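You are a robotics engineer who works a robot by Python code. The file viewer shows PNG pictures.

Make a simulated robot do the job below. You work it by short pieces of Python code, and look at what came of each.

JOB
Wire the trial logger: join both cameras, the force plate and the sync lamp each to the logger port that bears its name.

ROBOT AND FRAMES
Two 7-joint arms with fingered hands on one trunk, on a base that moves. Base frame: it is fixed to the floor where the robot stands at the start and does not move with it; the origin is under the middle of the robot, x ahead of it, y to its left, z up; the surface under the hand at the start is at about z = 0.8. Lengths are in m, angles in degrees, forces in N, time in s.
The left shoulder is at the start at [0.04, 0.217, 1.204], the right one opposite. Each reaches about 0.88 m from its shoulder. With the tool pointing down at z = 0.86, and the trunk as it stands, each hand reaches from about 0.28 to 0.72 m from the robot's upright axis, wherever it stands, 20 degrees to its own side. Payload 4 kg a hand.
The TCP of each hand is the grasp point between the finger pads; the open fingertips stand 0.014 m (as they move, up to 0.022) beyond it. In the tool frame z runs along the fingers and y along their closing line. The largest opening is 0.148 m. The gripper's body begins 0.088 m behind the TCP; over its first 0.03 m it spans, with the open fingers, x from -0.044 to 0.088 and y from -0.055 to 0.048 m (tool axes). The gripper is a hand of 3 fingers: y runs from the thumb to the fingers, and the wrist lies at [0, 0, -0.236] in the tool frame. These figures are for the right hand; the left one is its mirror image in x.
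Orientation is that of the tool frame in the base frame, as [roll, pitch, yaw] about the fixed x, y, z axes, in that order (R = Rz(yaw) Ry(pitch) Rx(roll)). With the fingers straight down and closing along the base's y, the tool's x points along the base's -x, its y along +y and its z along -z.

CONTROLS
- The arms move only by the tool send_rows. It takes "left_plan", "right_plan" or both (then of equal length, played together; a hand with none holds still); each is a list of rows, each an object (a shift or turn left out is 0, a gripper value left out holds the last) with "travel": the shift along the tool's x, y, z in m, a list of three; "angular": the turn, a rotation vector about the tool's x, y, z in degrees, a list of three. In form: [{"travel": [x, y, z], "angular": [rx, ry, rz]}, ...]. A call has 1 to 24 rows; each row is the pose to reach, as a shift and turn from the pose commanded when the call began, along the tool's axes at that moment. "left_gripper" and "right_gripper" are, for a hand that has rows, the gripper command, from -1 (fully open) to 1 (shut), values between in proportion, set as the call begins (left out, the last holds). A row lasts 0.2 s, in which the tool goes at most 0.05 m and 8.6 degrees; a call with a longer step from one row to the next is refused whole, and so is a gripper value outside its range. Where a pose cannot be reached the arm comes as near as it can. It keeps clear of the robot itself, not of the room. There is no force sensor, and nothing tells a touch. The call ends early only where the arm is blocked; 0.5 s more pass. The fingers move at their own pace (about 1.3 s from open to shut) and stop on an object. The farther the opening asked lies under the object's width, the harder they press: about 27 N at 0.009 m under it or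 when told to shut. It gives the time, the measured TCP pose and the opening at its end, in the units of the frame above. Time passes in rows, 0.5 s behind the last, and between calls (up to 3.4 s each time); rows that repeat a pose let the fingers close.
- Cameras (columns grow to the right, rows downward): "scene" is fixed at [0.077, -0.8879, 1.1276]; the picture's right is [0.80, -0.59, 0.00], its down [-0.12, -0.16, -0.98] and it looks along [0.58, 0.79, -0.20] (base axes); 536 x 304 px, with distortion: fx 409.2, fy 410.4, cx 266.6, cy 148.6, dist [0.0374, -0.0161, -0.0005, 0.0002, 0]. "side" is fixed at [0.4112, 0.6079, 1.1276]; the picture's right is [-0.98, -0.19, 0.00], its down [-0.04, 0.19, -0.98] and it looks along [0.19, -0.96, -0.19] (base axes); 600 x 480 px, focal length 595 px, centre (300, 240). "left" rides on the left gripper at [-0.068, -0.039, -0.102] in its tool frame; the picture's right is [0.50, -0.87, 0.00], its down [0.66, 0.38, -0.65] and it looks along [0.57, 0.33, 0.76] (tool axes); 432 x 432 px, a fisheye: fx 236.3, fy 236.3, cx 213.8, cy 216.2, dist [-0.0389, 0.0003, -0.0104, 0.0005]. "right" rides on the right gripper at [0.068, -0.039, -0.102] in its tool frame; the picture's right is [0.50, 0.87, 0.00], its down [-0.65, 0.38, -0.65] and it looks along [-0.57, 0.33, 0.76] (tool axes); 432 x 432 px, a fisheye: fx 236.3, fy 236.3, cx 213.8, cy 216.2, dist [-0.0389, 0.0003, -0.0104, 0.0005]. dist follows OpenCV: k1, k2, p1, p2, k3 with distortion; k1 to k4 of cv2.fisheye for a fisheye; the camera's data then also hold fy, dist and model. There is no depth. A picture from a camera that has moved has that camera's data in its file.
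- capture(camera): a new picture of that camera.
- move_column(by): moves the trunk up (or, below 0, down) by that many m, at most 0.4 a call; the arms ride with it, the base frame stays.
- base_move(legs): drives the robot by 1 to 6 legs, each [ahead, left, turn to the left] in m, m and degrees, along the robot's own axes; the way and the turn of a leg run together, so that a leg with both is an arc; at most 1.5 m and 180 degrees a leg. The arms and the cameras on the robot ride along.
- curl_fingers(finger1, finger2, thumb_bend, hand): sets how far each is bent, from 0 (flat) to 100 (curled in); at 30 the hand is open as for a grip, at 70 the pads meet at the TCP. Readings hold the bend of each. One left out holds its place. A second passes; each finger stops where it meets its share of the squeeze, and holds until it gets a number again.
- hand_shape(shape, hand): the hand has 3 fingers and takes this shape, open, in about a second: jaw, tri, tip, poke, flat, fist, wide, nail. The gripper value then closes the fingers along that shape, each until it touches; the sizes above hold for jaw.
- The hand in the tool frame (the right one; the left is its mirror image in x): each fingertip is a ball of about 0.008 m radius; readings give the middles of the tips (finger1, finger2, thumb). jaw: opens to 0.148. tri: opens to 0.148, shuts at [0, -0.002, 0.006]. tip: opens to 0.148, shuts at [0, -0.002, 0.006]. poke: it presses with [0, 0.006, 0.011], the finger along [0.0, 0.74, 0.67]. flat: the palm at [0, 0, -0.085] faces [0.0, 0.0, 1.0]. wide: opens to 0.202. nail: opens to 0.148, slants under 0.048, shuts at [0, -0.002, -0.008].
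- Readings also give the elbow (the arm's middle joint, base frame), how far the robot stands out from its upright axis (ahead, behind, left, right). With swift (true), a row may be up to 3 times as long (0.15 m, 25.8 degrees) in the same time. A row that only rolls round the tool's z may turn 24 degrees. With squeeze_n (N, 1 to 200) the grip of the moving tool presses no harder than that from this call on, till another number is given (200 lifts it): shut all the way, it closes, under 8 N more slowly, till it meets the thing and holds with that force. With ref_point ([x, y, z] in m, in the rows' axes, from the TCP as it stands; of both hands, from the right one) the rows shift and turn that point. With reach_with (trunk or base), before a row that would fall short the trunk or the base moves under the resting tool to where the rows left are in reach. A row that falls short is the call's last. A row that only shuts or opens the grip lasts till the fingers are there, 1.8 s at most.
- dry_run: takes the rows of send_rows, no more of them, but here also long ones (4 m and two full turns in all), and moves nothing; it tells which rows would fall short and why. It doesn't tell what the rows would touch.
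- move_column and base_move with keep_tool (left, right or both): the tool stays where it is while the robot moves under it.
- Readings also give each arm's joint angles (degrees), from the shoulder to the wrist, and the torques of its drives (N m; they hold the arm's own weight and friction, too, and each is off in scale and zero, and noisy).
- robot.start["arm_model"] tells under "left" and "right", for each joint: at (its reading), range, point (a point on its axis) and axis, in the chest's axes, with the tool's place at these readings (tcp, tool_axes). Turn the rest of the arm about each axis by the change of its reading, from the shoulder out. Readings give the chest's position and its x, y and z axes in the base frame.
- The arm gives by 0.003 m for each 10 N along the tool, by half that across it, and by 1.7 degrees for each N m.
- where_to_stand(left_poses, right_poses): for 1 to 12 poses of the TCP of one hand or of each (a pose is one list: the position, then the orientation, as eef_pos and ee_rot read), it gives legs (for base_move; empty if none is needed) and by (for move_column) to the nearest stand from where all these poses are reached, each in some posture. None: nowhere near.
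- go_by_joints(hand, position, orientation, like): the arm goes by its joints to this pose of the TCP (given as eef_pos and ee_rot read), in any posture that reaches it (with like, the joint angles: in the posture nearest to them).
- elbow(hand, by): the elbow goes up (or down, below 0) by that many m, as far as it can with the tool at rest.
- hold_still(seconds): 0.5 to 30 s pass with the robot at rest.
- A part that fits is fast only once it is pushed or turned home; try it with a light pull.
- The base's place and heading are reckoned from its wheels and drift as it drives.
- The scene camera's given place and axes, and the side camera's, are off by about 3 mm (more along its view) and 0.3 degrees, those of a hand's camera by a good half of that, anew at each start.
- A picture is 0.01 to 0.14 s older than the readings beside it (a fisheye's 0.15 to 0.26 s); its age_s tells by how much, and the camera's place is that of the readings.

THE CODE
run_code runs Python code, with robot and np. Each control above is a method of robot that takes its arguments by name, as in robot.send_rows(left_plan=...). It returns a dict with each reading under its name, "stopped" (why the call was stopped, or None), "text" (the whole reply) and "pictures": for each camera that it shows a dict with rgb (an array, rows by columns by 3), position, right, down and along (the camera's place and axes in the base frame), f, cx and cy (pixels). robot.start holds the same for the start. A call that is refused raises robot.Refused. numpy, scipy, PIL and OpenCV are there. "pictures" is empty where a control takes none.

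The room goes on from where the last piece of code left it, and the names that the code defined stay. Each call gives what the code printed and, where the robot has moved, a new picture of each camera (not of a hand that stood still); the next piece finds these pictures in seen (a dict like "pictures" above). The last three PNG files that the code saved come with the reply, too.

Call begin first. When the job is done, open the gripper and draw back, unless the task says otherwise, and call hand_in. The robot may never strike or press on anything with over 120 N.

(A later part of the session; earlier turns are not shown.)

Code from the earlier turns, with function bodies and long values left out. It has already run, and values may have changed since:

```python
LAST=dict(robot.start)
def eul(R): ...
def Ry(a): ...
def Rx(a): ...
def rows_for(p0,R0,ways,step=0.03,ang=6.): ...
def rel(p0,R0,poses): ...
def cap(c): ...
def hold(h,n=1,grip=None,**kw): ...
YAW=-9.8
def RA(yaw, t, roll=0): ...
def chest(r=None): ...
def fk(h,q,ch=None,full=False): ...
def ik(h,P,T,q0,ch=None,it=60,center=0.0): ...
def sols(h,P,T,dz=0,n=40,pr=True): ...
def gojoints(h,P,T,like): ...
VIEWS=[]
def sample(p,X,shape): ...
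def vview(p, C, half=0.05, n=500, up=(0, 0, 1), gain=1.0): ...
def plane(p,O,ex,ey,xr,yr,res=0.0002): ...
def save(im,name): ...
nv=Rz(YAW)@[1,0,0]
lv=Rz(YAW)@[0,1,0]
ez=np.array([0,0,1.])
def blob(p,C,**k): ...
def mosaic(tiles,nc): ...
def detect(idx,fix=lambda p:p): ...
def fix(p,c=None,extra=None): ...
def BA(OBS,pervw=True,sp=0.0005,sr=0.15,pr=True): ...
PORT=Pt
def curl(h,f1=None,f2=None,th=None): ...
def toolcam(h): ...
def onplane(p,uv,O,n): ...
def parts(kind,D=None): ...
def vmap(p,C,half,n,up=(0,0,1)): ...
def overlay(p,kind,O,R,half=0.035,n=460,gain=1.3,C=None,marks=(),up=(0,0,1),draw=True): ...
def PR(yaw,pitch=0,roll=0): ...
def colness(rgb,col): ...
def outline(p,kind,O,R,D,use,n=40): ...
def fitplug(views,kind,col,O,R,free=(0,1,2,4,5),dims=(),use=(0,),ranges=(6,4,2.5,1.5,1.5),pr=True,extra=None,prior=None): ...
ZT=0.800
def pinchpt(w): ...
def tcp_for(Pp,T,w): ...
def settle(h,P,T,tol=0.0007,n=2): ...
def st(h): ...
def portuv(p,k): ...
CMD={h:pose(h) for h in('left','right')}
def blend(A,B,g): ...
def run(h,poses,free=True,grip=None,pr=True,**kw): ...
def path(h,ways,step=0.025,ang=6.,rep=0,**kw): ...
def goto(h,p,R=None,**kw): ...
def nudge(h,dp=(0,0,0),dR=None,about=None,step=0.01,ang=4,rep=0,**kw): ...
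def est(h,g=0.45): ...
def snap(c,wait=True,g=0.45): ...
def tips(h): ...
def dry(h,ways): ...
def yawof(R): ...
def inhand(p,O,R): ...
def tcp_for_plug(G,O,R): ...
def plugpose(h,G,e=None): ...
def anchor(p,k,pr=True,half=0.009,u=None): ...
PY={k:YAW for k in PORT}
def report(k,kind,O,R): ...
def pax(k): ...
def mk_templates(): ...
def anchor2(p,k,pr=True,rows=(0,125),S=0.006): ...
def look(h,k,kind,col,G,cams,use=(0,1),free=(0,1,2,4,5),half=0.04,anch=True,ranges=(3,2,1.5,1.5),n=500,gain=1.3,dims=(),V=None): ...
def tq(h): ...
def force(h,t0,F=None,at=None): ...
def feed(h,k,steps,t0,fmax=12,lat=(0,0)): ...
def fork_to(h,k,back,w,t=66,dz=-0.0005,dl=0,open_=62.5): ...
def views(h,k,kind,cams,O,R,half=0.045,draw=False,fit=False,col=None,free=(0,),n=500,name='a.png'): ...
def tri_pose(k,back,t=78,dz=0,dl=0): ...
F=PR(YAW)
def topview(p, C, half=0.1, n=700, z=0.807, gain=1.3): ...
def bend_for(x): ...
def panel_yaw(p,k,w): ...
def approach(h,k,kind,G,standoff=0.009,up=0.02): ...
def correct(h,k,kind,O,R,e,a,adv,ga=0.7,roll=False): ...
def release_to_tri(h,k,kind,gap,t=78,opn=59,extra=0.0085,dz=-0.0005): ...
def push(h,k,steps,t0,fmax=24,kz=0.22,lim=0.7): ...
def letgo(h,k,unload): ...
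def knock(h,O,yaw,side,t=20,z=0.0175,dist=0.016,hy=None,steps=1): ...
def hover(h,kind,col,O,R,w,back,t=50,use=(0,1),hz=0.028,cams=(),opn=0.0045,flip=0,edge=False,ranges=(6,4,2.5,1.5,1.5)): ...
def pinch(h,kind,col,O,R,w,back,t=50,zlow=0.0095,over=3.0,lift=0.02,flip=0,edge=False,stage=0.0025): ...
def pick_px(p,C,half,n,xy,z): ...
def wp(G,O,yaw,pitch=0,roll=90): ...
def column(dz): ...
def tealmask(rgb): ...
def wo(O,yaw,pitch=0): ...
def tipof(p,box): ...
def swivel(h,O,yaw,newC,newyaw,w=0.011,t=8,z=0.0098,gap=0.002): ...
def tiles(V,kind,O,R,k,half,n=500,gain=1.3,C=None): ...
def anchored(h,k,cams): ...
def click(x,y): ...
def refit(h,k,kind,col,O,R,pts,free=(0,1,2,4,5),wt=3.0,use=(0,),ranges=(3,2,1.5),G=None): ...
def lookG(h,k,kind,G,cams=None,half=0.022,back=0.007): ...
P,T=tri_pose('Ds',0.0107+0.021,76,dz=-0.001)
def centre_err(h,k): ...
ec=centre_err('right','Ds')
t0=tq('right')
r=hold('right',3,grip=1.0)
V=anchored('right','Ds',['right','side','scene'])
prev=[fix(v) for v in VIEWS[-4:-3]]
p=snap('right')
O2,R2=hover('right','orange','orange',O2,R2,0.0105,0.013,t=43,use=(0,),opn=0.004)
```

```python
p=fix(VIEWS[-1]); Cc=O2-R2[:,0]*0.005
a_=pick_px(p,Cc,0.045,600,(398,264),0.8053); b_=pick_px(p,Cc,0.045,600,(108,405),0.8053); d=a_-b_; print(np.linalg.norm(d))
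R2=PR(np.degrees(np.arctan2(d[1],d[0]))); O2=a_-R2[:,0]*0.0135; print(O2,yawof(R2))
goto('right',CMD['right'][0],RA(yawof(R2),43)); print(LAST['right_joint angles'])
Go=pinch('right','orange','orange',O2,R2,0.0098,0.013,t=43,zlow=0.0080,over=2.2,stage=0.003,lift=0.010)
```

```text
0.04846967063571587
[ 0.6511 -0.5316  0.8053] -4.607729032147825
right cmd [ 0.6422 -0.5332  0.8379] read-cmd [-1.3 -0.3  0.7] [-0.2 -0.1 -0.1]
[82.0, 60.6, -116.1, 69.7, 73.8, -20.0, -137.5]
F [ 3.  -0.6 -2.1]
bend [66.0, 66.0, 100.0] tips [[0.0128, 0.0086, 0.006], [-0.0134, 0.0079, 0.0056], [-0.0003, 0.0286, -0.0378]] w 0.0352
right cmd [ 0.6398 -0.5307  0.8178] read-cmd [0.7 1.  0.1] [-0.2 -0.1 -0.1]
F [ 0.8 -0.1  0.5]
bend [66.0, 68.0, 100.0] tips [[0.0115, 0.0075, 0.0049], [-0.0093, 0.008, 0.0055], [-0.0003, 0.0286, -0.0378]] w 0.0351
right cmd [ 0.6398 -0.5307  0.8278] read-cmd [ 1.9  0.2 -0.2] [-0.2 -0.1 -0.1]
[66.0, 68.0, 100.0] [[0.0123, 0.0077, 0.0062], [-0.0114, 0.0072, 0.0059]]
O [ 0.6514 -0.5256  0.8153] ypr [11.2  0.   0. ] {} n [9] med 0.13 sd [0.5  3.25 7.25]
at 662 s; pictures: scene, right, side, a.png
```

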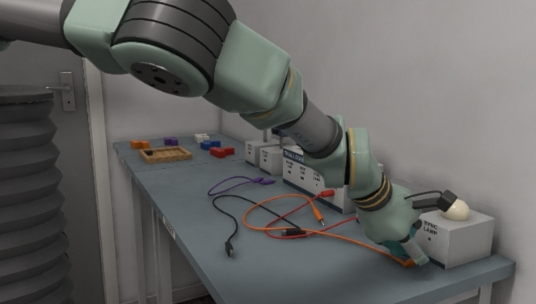

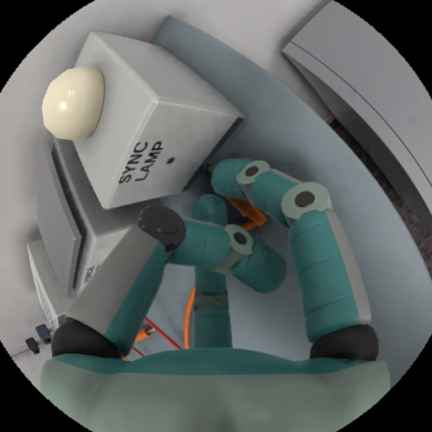

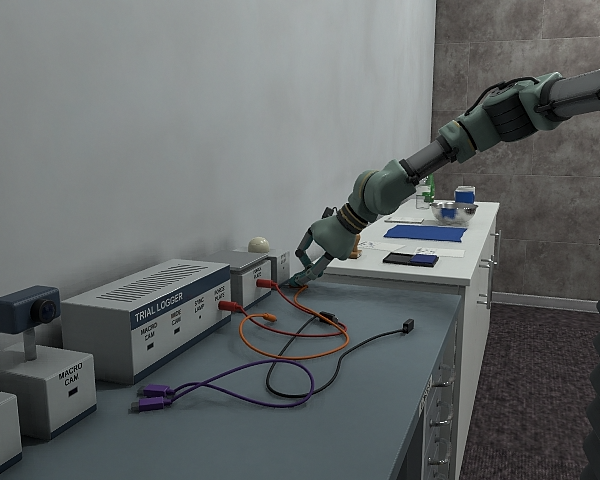

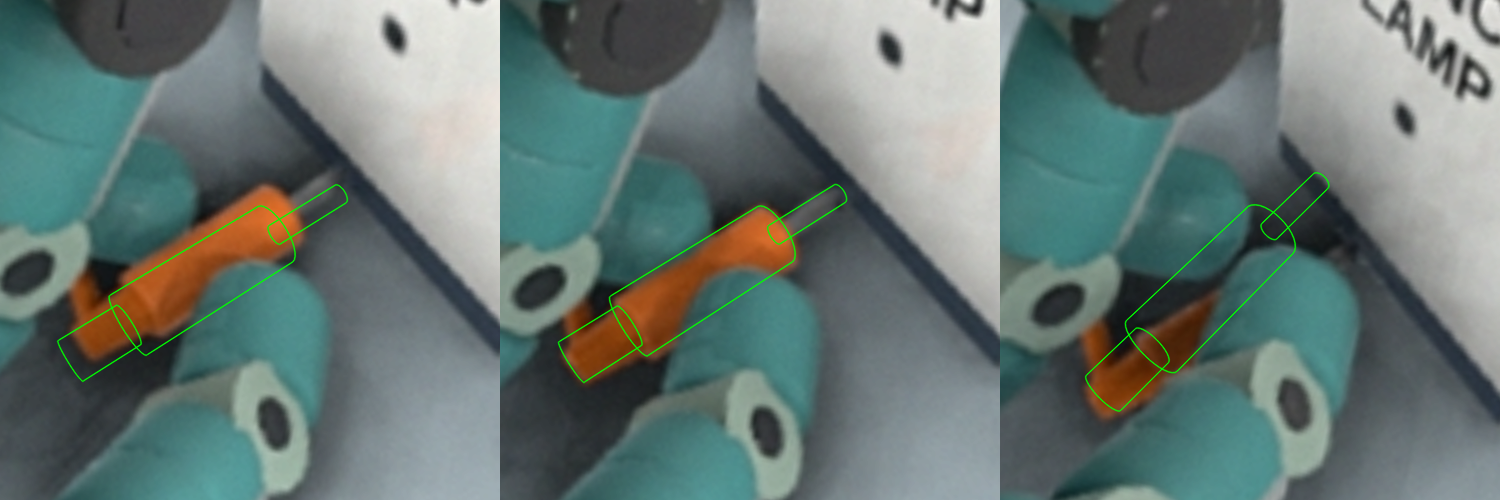

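```python
nudge('right',ez*0.025-nv*0.015); curl('right',62,62,100); curl('right',69,69,100)
def drag(h,A,B,hy,t=25,z=0.0092,via=()):
    T=RA(hy,t); f=lambda Q,zz: (tcp_for([Q[0],Q[1],ZT+zz],T,0.002),T)
    path(h,[f(A,0.05),f(A,0.025)],step=0.012); p1=snap(h)
    path(h,[f(A,z)],step=0.005,free=False)
    path(h,[f(Q,z) for Q in list(via)+[B]],step=0.006,free=False); p2=snap('scene'); p2s=snap('side',wait=False)
    path(h,[f(B,0.06)],step=0.008); return p1,p2,p2s
p1,p2,p2s=drag('right',[0.643,-0.487],[0.50,-0.50],-25,t=25)
p=snap('right')
save(np.hstack([topview(p1,[0.62,-0.50],0.08,500,z=0.805),vview(p2,[0.55,-0.48,0.82],0.12,500,gain=1.3)[0],topview(p,[0.55,-0.50],0.12,500,z=0.805)]),'a.png')
```

```text
right cmd [ 0.6249 -0.5281  0.8529] read-cmd [-1.4 -0.1  0.7] [-0.2 -0.1 -0.2]
bend [62.0, 62.0, 100.0] tips [[0.0194, 0.0114, 0.0061], [-0.019, 0.011, 0.0057], [-0.0002, 0.0294, -0.0381]] w 0.0367
bend [69.0, 69.0, 100.0] tips [[0.0093, 0.0045, 0.0052], [-0.0089, 0.0045, 0.0067], [0.0002, 0.027, -0.0413]] w 0.0375
right cmd [ 0.6454 -0.4882  0.8328] read-cmd [ 0.3 -0.9 -0.2] [0.1 0.3 0.1]
right cmd [ 0.6453 -0.4881  0.817 ] read-cmd [1.9 0.4 0.1] [-0.   0.1 -0. ]
right cmd [ 0.5023 -0.5011  0.817 ] read-cmd [ 0.3 -1.  -0. ] [-0.   0.1 -0. ]
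right cmd [ 0.5021 -0.5012  0.8677] read-cmd [-1.6 -0.5 -1. ] [0.1 0.2 0.1]
at 679 s; pictures: scene, right, side, a.png
```

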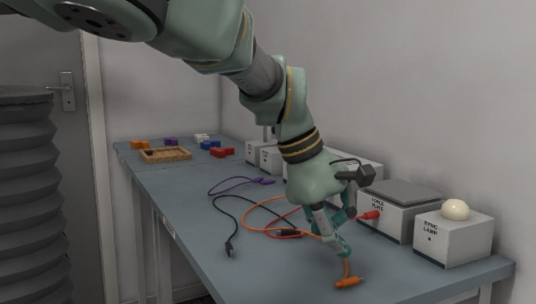

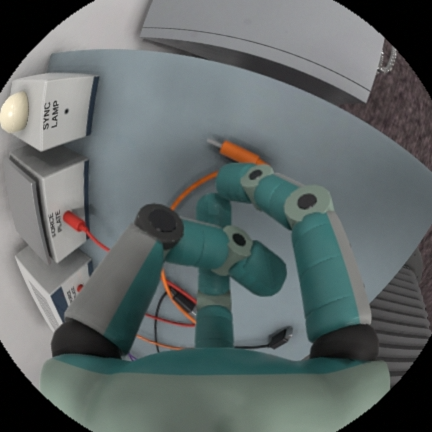

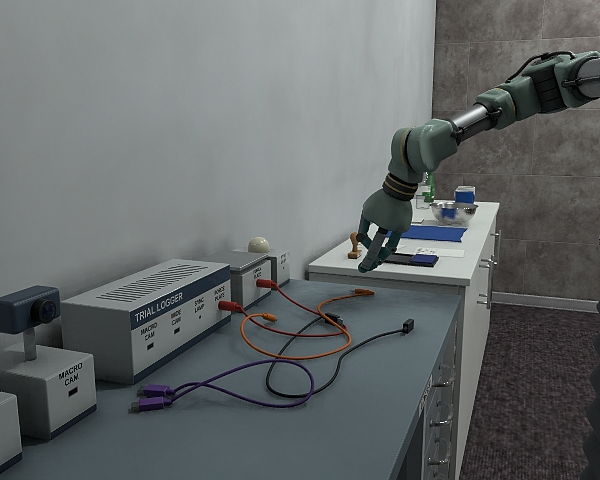

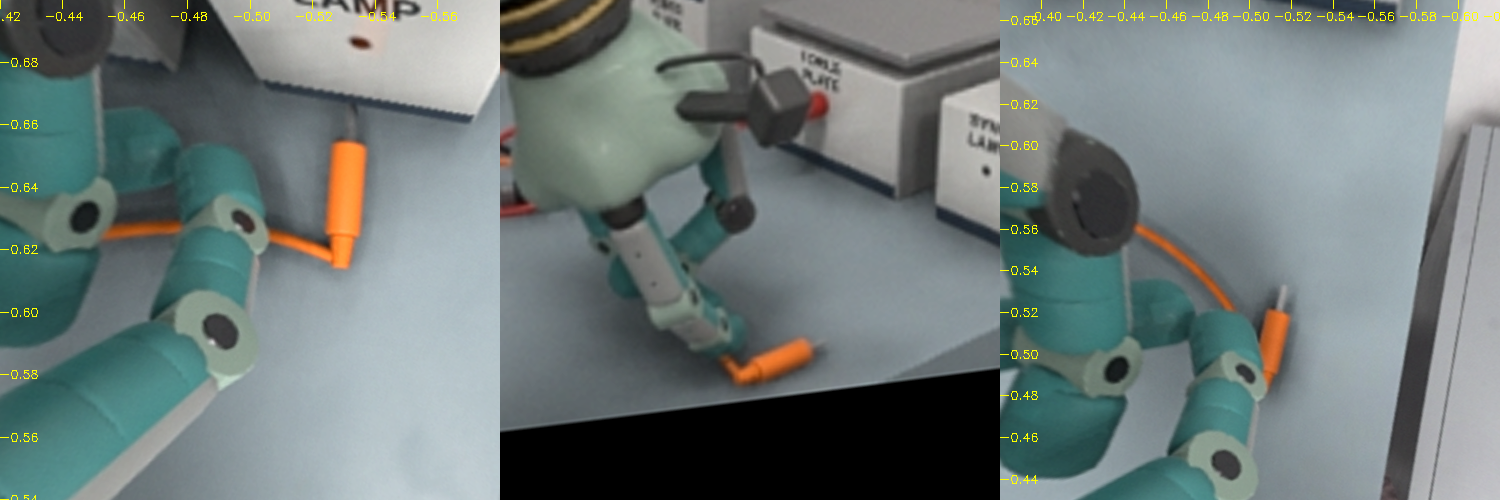

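```python
ps=snap('scene'); pd=snap('side'); pr=snap('right'); pl=snap('left')
from PIL import Image
Image.fromarray(ps['rgb']).resize((1072,608),Image.LANCZOS).save('a.png')
Image.fromarray(pd['rgb']).resize((1200,960),Image.LANCZOS).save('b.png')
Image.fromarray(pr['rgb']).resize((864,864),Image.LANCZOS).save('c.png')
```

```text
st (h)
show (img, name, box=None, s=3)
least_squares (fun, x0, jac='2-point', bounds=(-inf, inf), method='trf', ftol=1e-08, xtol=1e-08, gtol=1e-08, x_scale=None, loss='linear', f_scale=1.0, diff_step=None, tr_solver=None, tr_options=None, jac_sparsity=None, max_nfev=None, verbose=0, args=(), kwargs=None, callback=None, workers=None)
camR (p)
Kmat (p)
proj (p, X)
ray (p, uv)
onz (p, uv, z)
tri (obs)
A_ (x, y)
B_ (x, y)
C_ (x, y)
upd (r)
pose (h, r=None)
eul (R)
Rz (a)
Ry (a)
Rx (a)
rows_for (p0, R0, ways, step=0.03, ang=6.0)
rel (p0, R0, poses)
dry (h, ways)
path (h, ways, step=0.025, ang=6.0, rep=0, **kw)
goto (h, p, R=None, **kw)
cap (c)
hold (h, n=1, grip=None, **kw)
RA (yaw, t, roll=0)
chest (r=None)
fk (h, q, ch=None, full=False)
ik (h, P, T, q0, ch=None, it=60, center=0.0)
sols (h, P, T, dz=0, n=40, pr=True)
gojoints (h, P, T, like)
snap (c, wait=True, g=0.45)
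sample (p, X, shape)
vview (p, C, half=0.05, n=500, up=(0, 0, 1), gain=1.0)
plane (p, O, ex, ey, xr, yr, res=0.0002)
save (im, name)
blob (p, C, **k)
tiles (V, kind, O, R, k, half, n=500, gain=1.3, C=None)
mosaic (tiles, nc)
detect (idx, fix=<function <lambda> at 0x7f6b837c11c0>)
fix (p, c=None, extra=None)
BA (OBS, pervw=True, sp=0.0005, sr=0.15, pr=True)
curl (h, f1=None, f2=None, th=None)
toolcam (h)
onplane (p, uv, O, n)
parts (kind, D=None)
vmap (p, C, half, n, up=(0, 0, 1))
overlay (p, kind, O, R, half=0.035, n=460, gain=1.3, C=None, marks=(), up=(0, 0, 1), draw=True)
PR (yaw, pitch=0, roll=0)
colness (rgb, col)
tealmask (rgb)
outline (p, kind, O, R, D, use, n=40)
fitplug (views, kind, col, O, R, free=(0, 1, 2, 4, 5), dims=(), use=(0,), ranges=(6, 4, 2.5, 1.5, 1.5), pr=True, extra=None, prior=None)
pinchpt (w)
tcp_for (Pp, T, w)
tips (h)
nudge (h, dp=(0, 0, 0), dR=None, about=None, step=0.01, ang=4, rep=0, **kw)
settle (h, P, T, tol=0.0007, n=2)
portuv (p, k)
blend (A, B, g)
run (h, poses, free=True, grip=None, pr=True, **kw)
est (h, g=0.45)
yawof (R)
inhand (p, O, R)
tcp_for_plug (G, O, R)
plugpose (h, G, e=None)
anchor (p, k, pr=True, half=0.009, u=None)
report (k, kind, O, R)
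look (h, k, kind, col, G, cams, use=(0, 1), free=(0, 1, 2, 4, 5), half=0.04, anch=True, ranges=(3, 2, 1.5, 1.5), n=500, gain=1.3, dims=(), V=None)
pax (k)
mk_templates ()
anchor2 (p, k, pr=True, rows=(0, 125), S=0.006)
tq (h)
force (h, t0, F=None, at=None)
feed (h, k, steps, t0, fmax=12, lat=(0, 0))
fork_to (h, k, back, w, t=66, dz=-0.0005, dl=0, open_=62.5)
views (h, k, kind, cams, O, R, half=0.045, draw=False, fit=False, col=None, free=(0,), n=500, name='a.png')
tri_pose (k, back, t=78, dz=0, dl=0)
topview (p, C, half=0.1, n=700, z=0.807, gain=1.3)
bend_for (x)
hover (h, kind, col, O, R, w, back, t=50, use=(0, 1), hz=0.028, cams=(), opn=0.0045, flip=0, edge=False, ranges=(6, 4, 2.5, 1.5, 1.5))
panel_yaw (p, k, w)
approach (h, k, kind, G, standoff=0.009, up=0.02)
correct (h, k, kind, O, R, e, a, adv, ga=0.7, roll=False)
release_to_tri (h, k, kind, gap, t=78, opn=59, extra=0.0085, dz=-0.0005)
push (h, k, steps, t0, fmax=24, kz=0.22, lim=0.7)
letgo (h, k, unload)
knock (h, O, yaw, side, t=20, z=0.0175, dist=0.016, hy=None, steps=1)
pick_px (p, C, half, n, xy, z)
wp (G, O, yaw, pitch=0, roll=90)
column (dz)
wo (O, yaw, pitch=0)
tipof (p, box)
swivel (h, O, yaw, newC, newyaw, w=0.011, t=8, z=0.0098, gap=0.002)
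anchored (h, k, cams)
click (x, y)
refit (h, k, kind, col, O, R, pts, free=(0, 1, 2, 4, 5), wt=3.0, use=(0,), ranges=(3, 2, 1.5), G=None)
lookG (h, k, kind, G, cams=None, half=0.022, back=0.007)
centre_err (h, k)
drag (h, A, B, hy, t=25, z=0.0092, via=())
at 681 s; pictures: scene, side, a.png, b.png, c.png
```

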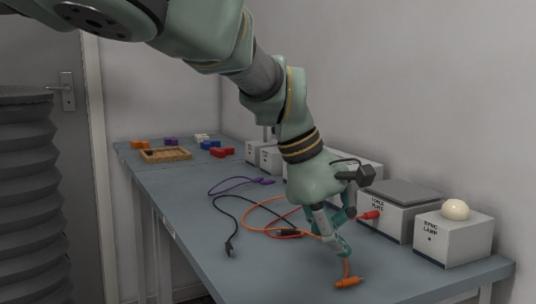

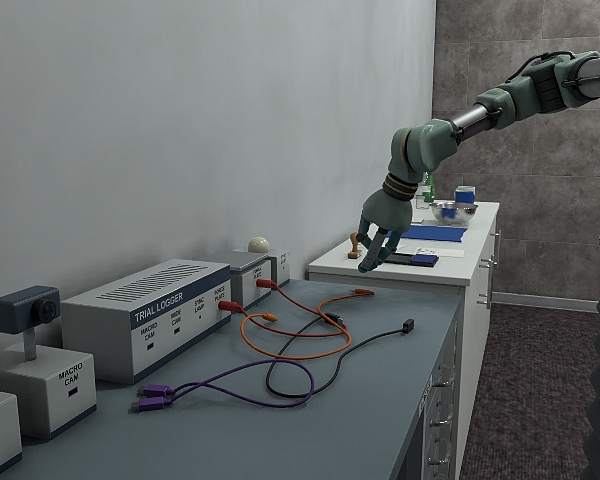

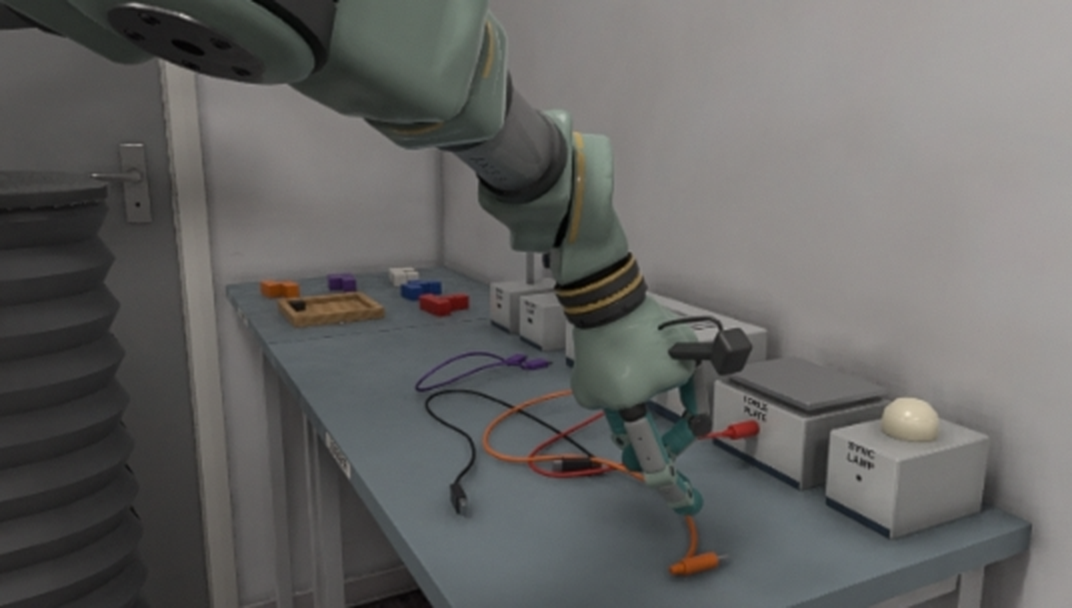

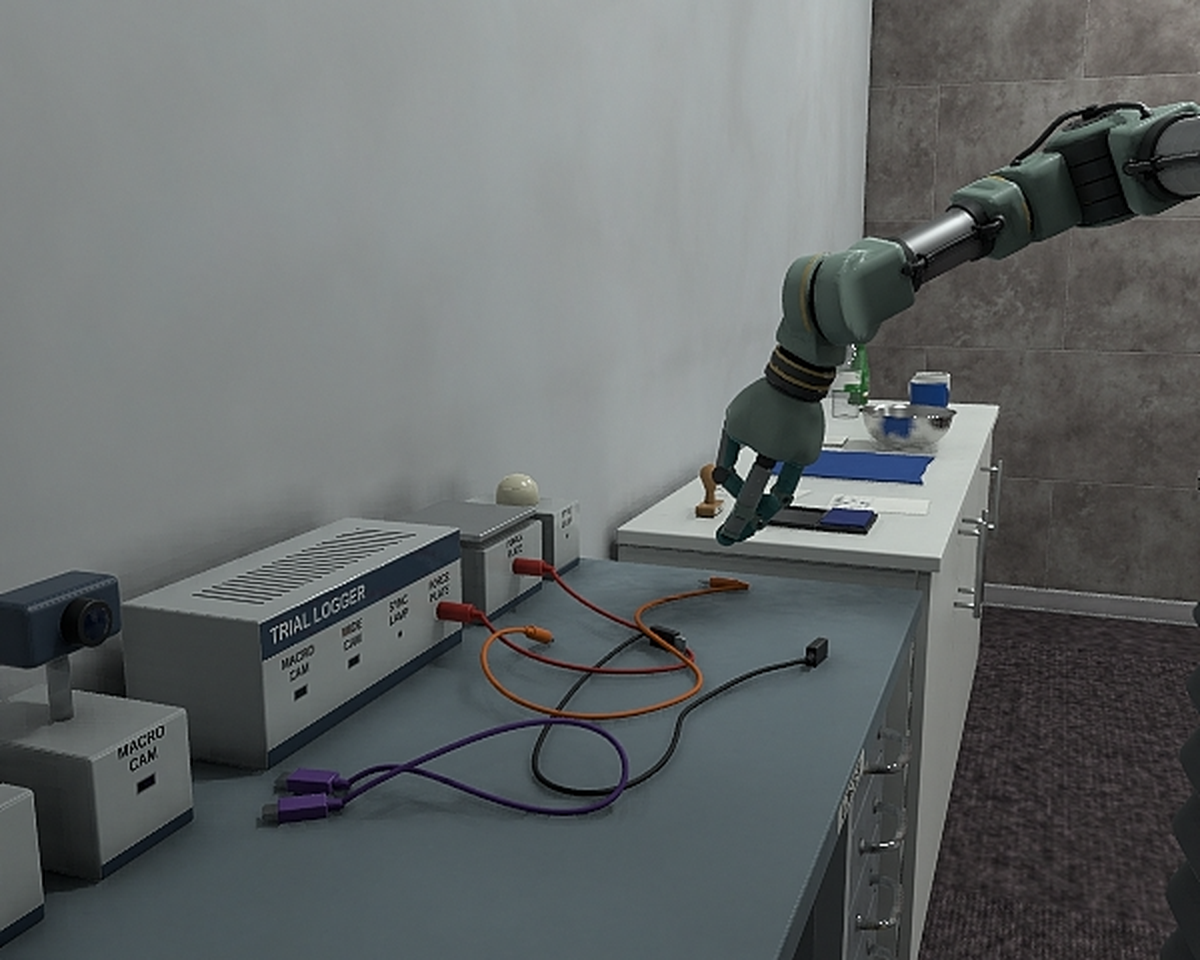

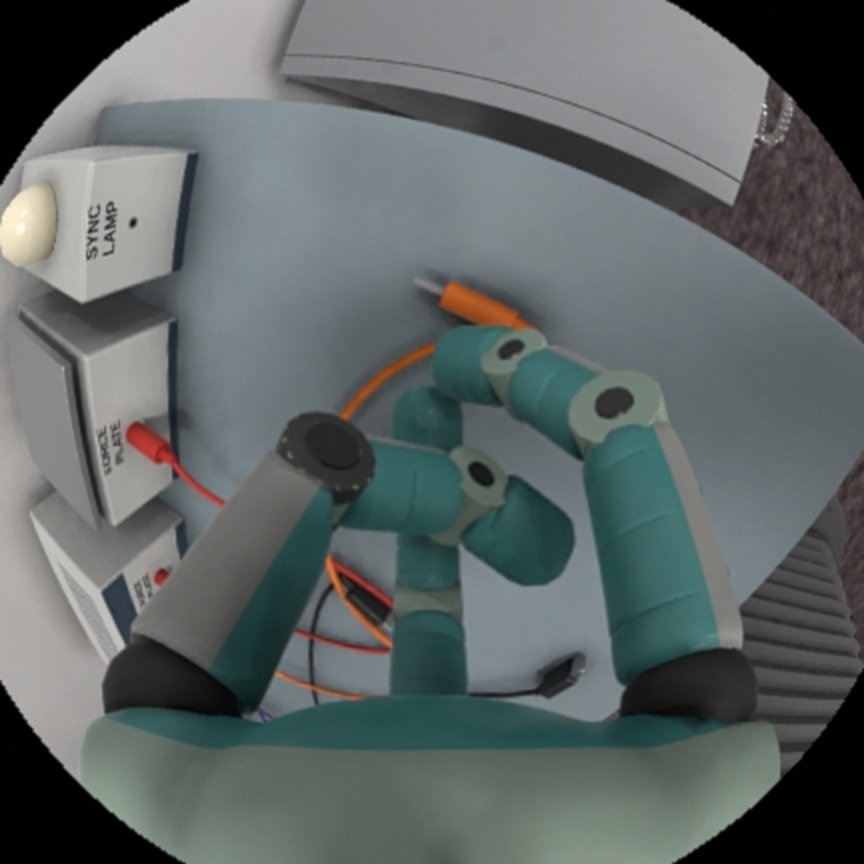

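```python
h='right'
O=np.array([0.521,-0.515,ZT+0.0053]); R=PR(-12)
O,R,_=fitplug([pr,ps],'orange','orange',O,R,free=(0,1,5),use=(0,1))
save(np.hstack([topview(pr,[0.52,-0.49],0.08,600,z=0.804),topview(ps,[0.52,-0.49],0.08,600,z=0.804)]),'a.png')
print(CMD[h][0],eul(CMD[h][1]))
hold(h,1,squeeze_n=200)
O,R=hover(h,'orange','orange',O,R,0.0106,0.015,t=48,cams=('scene',))
```

```text
O [ 0.5196 -0.5137  0.8053] ypr [-11.8   0.    0. ] {} n [71, 34] med 0.26 sd [0.19 0.1  0.41]
[ 0.5021 -0.5012  0.8677] [-155.03    -0.    -114.985]
right cmd [ 0.506  -0.5108  0.8531] read-cmd [ 0.4  0.3 -0.2] [-0.1  0.2  0.1]
bend [62.0, 62.0, 99.0] tips [[0.0197, 0.0106, 0.006], [-0.0204, 0.0119, 0.0058], [0.0, 0.0281, -0.039]] w 0.0365
right cmd [ 0.5059 -0.5111  0.8381] read-cmd [-0.4 -2.  -0.4] [-0.1  0.2  0.1]
[78.2, 79.6, -116.3, 106.7, 20.2, -40.4, -76.0]
O [ 0.5187 -0.5127  0.8053] ypr [-10.7   0.    0. ] {} n [59, 0] med 0.21 sd [0.15 0.11 0.45]
at 686 s; pictures: scene, right, side, a.png, b.png
```

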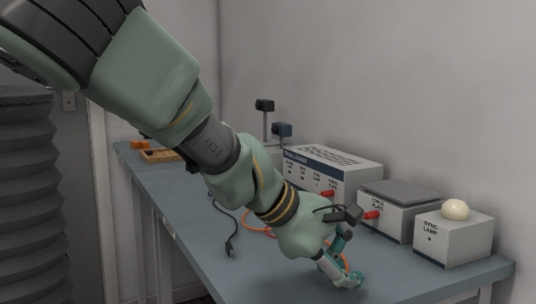

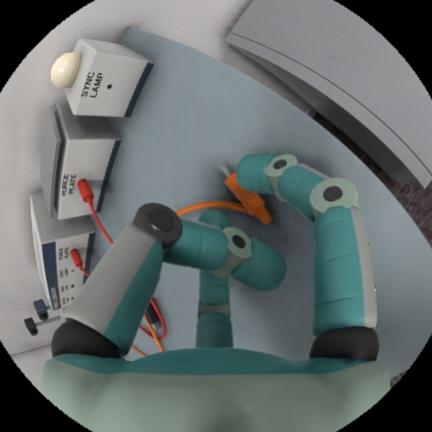

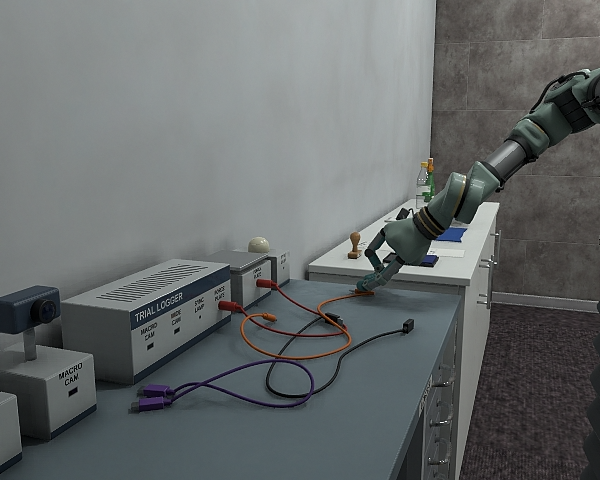

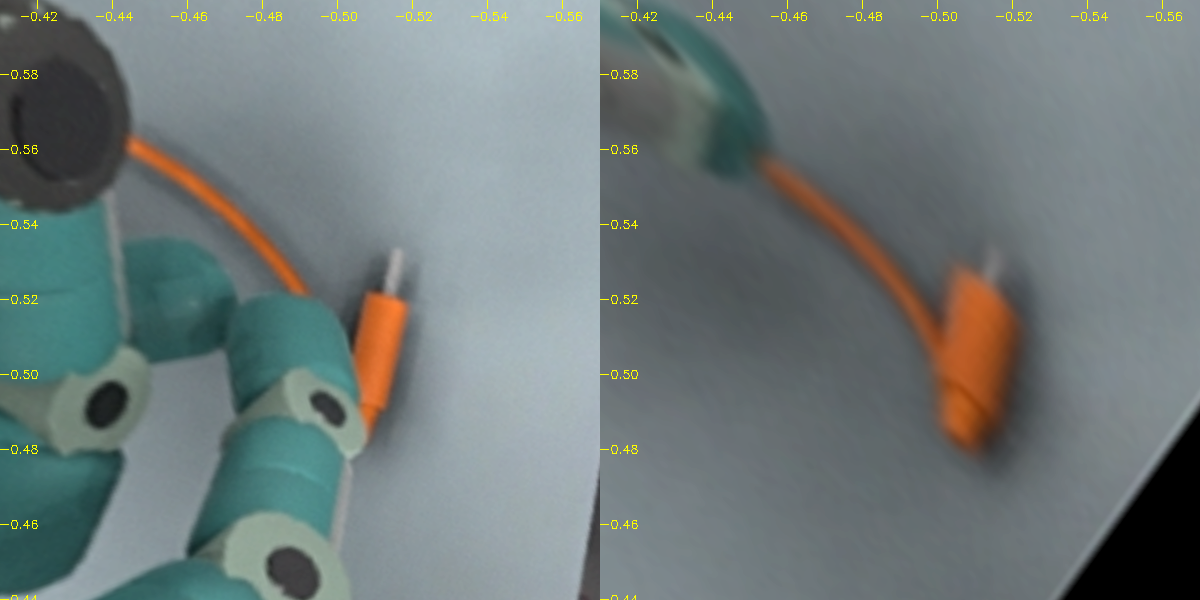

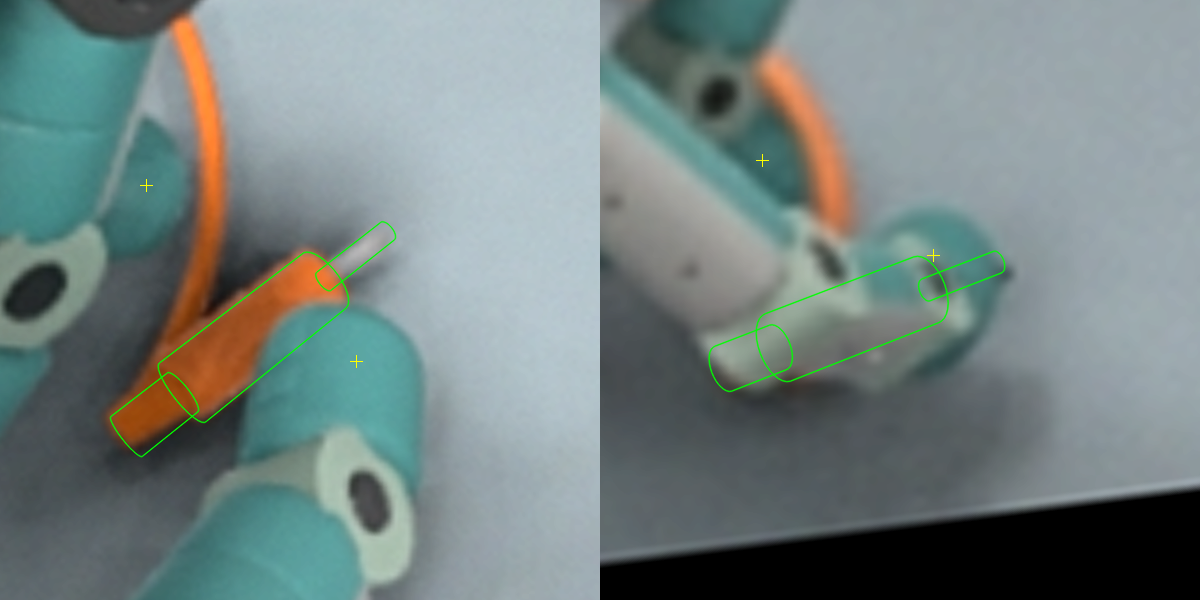

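```python
pb=swivel(h,O,-11,(0.485,-0.512),-72,w=0.0074,t=28,z=0.0125,gap=0.0013)
```

```text
right cmd [ 0.5091 -0.5109  0.8341] read-cmd [-0.6 -0.7  0.4] [-0.1  0.   0. ]
right cmd [ 0.5092 -0.5108  0.8216] read-cmd [ 0.6 -1.1 -0.7] [ 0.1 -0.  -0.2]
bend [66.0, 66.0, 99.0] tips [[0.0141, 0.0082, 0.006], [-0.0144, 0.0086, 0.0061], [-0.0003, 0.0288, -0.0383]] w 0.036
right cmd [ 0.4841 -0.5162  0.8216] read-cmd [1.2 0.5 1.7] [-0.  -0.2  0. ]
[90.7, 52.1, -124.3, 81.8, 101.1, -90.9, -13.9]
right cmd [ 0.4857 -0.5163  0.8216] read-cmd [0.7 0.7 1.8] [-0.3 -0.1  0.1]
right cmd [ 0.4855 -0.5161  0.8518] read-cmd [-1.   0.8  1.3] [-0.3 -0.1  0.1]
at 697 s; pictures: scene, right, side, a.png
```

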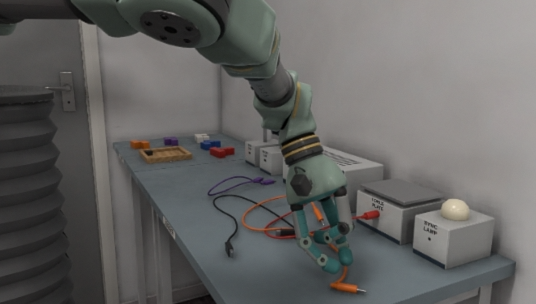

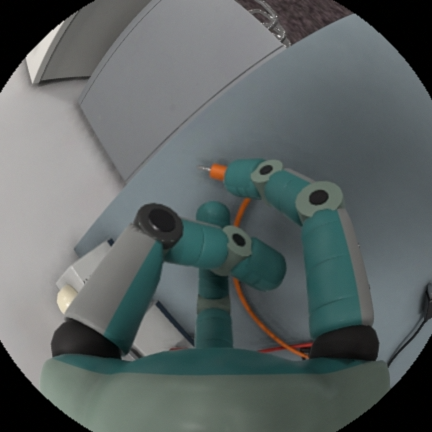

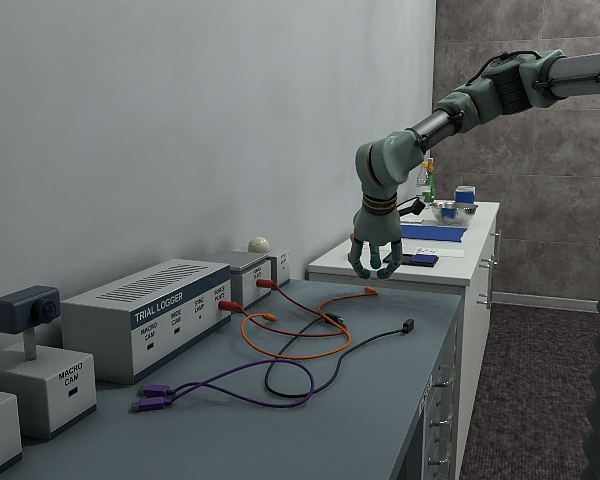

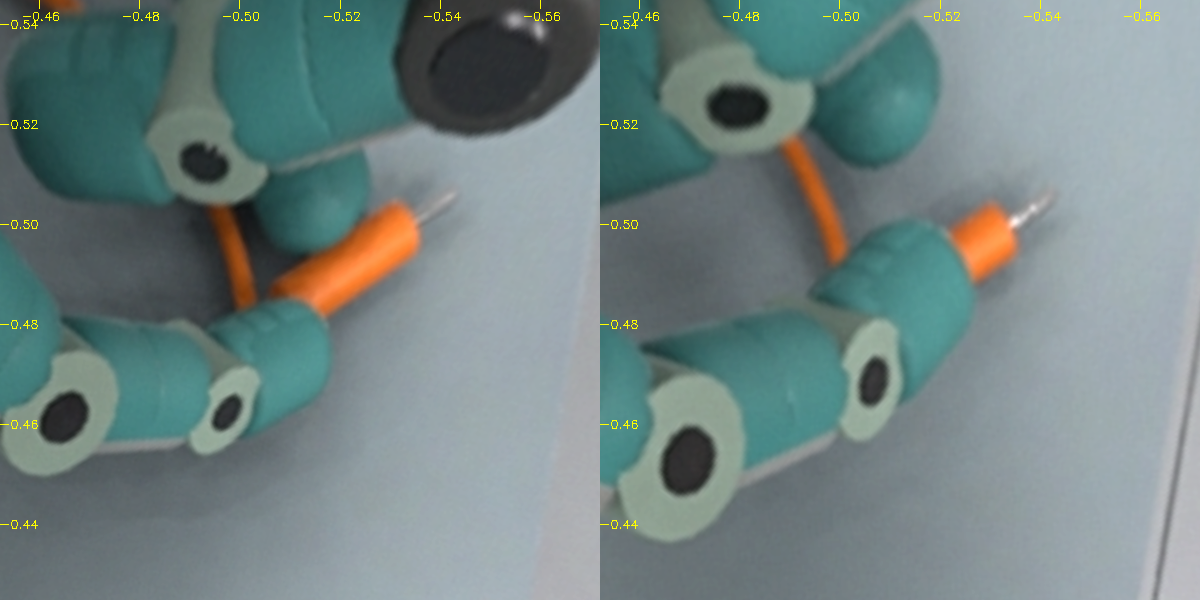

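```python
O=np.array([0.499,-0.533,ZT+0.0053]); R=PR(-53)
O,R,_=fitplug([pb,snap('scene',wait=False)],'orange','orange',O,R,free=(0,1,5),use=(0,1))
O,R=hover(h,'orange','orange',O,R,0.0106,0.014,t=46,cams=('scene',))
```

```text
O [ 0.499  -0.532   0.8053] ypr [-51.6   0.    0. ] {} n [42, 46] med 0.27 sd [0.17 0.1  0.84]
right cmd [ 0.4912 -0.5223  0.853 ] read-cmd [ 0.4 -0.9 -0.7] [-0.1  0.   0.1]
bend [62.0, 62.0, 99.0] tips [[0.0202, 0.0112, 0.0064], [-0.0199, 0.0109, 0.0054], [-0.0002, 0.0281, -0.0371]] w 0.0366
right cmd [ 0.4911 -0.5222  0.8381] read-cmd [-0.7 -0.2  0.2] [-0.2 -0.  -0. ]
[86.0, 65.3, -123.8, 108.7, 52.1, -87.3, -32.2]
O [ 0.4999 -0.5318  0.8053] ypr [-55.5   0.    0. ] {} n [66, 27] med 0.26 sd [0.17 0.14 0.52]
at 701 s; pictures: scene, right, side, b.png
```

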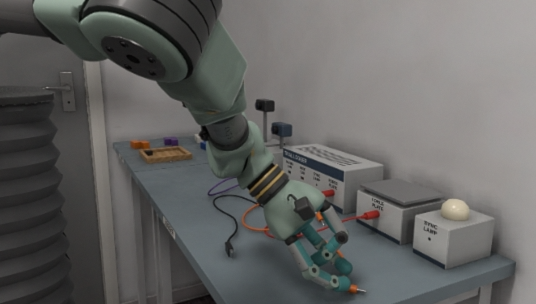

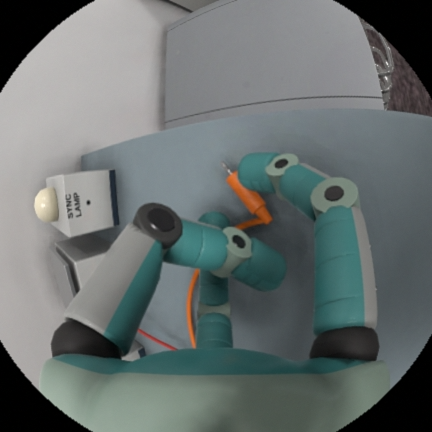

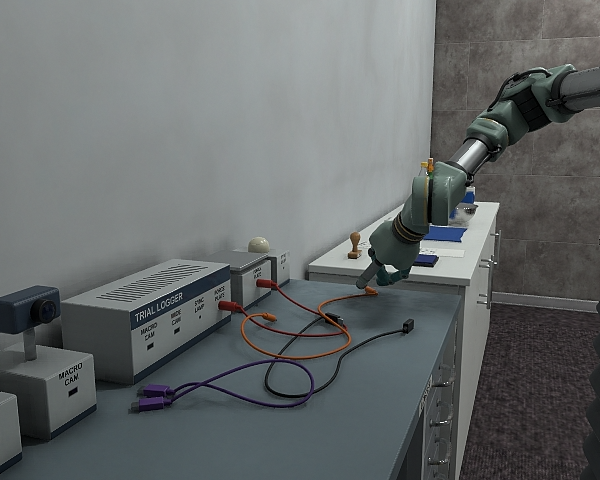

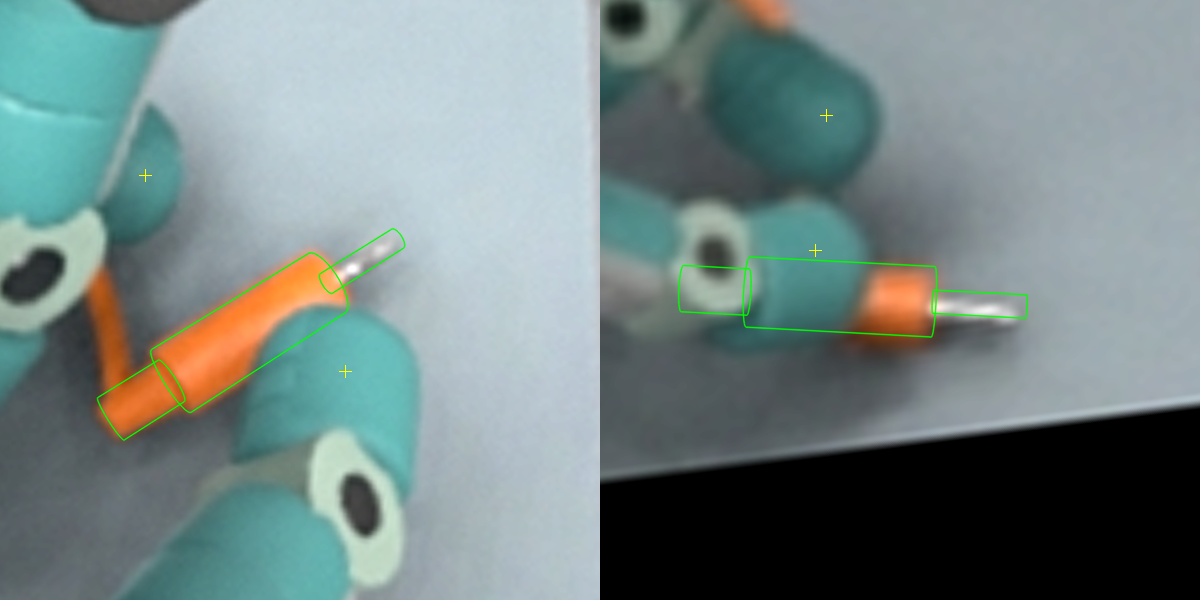

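```python
G=pinch(h,'orange','orange',O,R,0.0106,0.015,t=46,zlow=0.0082,over=3.0)
print(G[0]*1000, LAST['time'] if 'time' in LAST else list(LAST.keys()))
```

```text
F [-0.5  0.5  1.2]
bend [65.0, 65.0, 99.0] tips [[0.0145, 0.0096, 0.0056], [-0.0148, 0.0081, 0.0059], [-0.0006, 0.0284, -0.0393]] w 0.036
right cmd [ 0.4922 -0.5206  0.8183] read-cmd [-0.4  0.2  1.1] [ 0.  0. -0.]
F [0.9 0.1 0.9]
bend [65.0, 70.0, 100.0] tips [[0.014, 0.0064, 0.0084], [-0.006, 0.0057, 0.0063], [-0.0001, 0.0283, -0.0405]] w 0.0397
right cmd [ 0.4922 -0.5206  0.8383] read-cmd [ 0.6 -0.8  0.8] [-0.1  0.2 -0. ]
[67.0, 70.0, 100.0] [[0.0059, 0.0132, 0.0071], [-0.0073, 0.0034, 0.0044]]
O [ 0.4994 -0.5343  0.8253] ypr [-74.2   0.    0. ] {} n [18] med 0.11 sd [0.34 0.16 1.01]
[ 1.8087 -0.8685 19.9618] 710.2
at 710 s; pictures: scene, right, side, a.png
```

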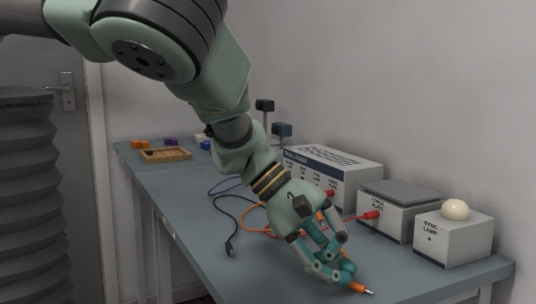

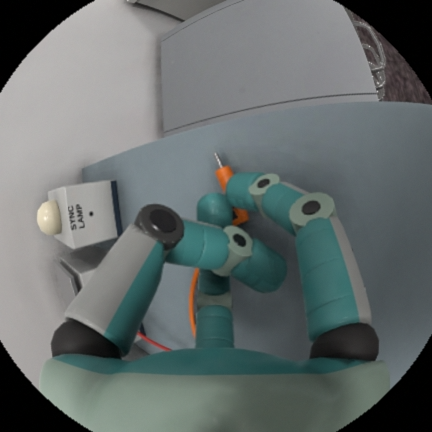

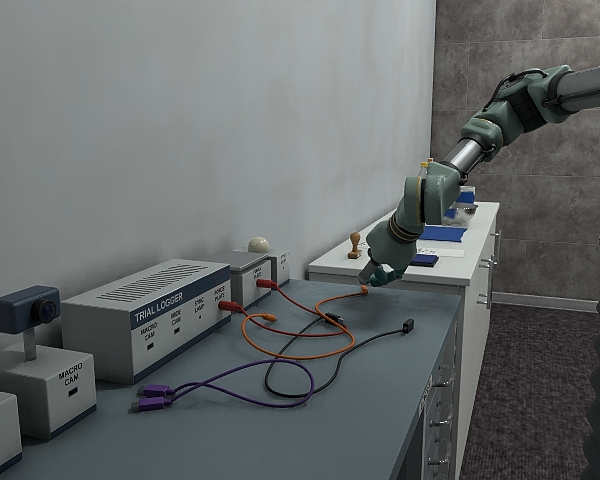

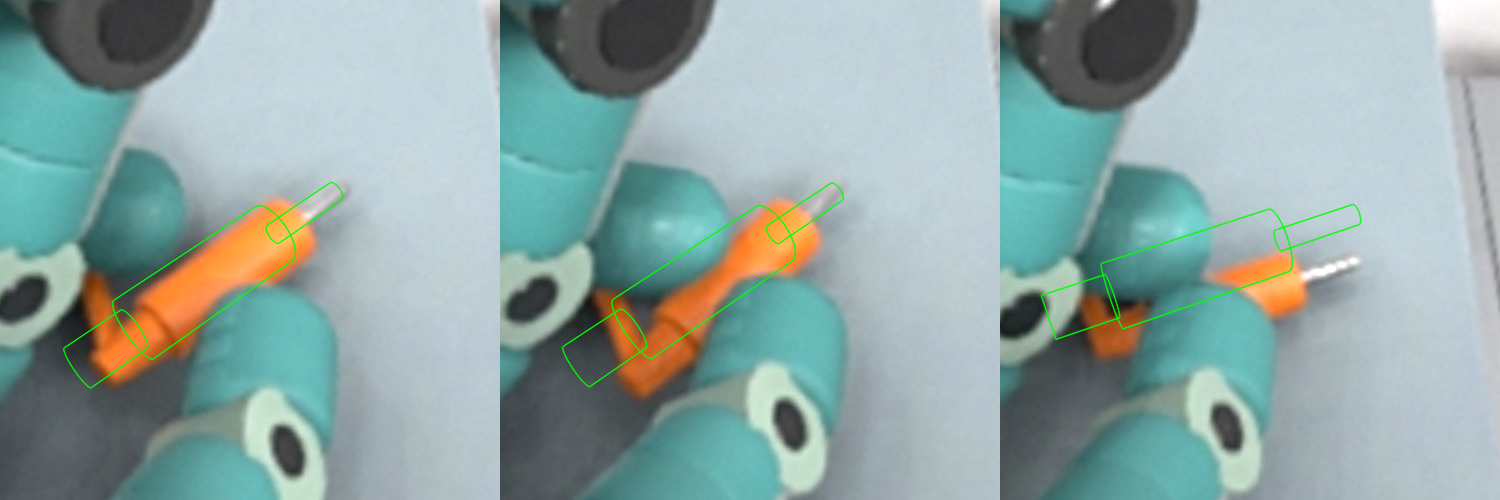

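```python
curl(h,62,62,100)
V=[snap(h,g=0.35),snap('scene',wait=False)]
O,R,_=fitplug(V,'orange','orange',np.array([0.496,-0.536,ZT+0.0053]),PR(-65),free=(0,1,5),use=(0,1))
save(np.hstack([overlay(q,'orange',O,R,0.045,600,marks=tips(h),gain=1.3) for q in V]),'b.png')
save(np.hstack([topview(q,[0.5,-0.52],0.06,600,z=0.805) for q in V]),'a.png')
```

```text
bend [62.0, 62.0, 100.0] tips [[0.0193, 0.0118, 0.0057], [-0.0189, 0.0115, 0.0062], [0.0003, 0.0282, -0.0381]] w 0.0366
O [ 0.5012 -0.5392  0.8053] ypr [-66.6   0.    0. ] {} n [32, 5] med 0.60 sd [0.23 0.21 0.75]
at 712 s; pictures: scene, right, side, b.png, a.png
```

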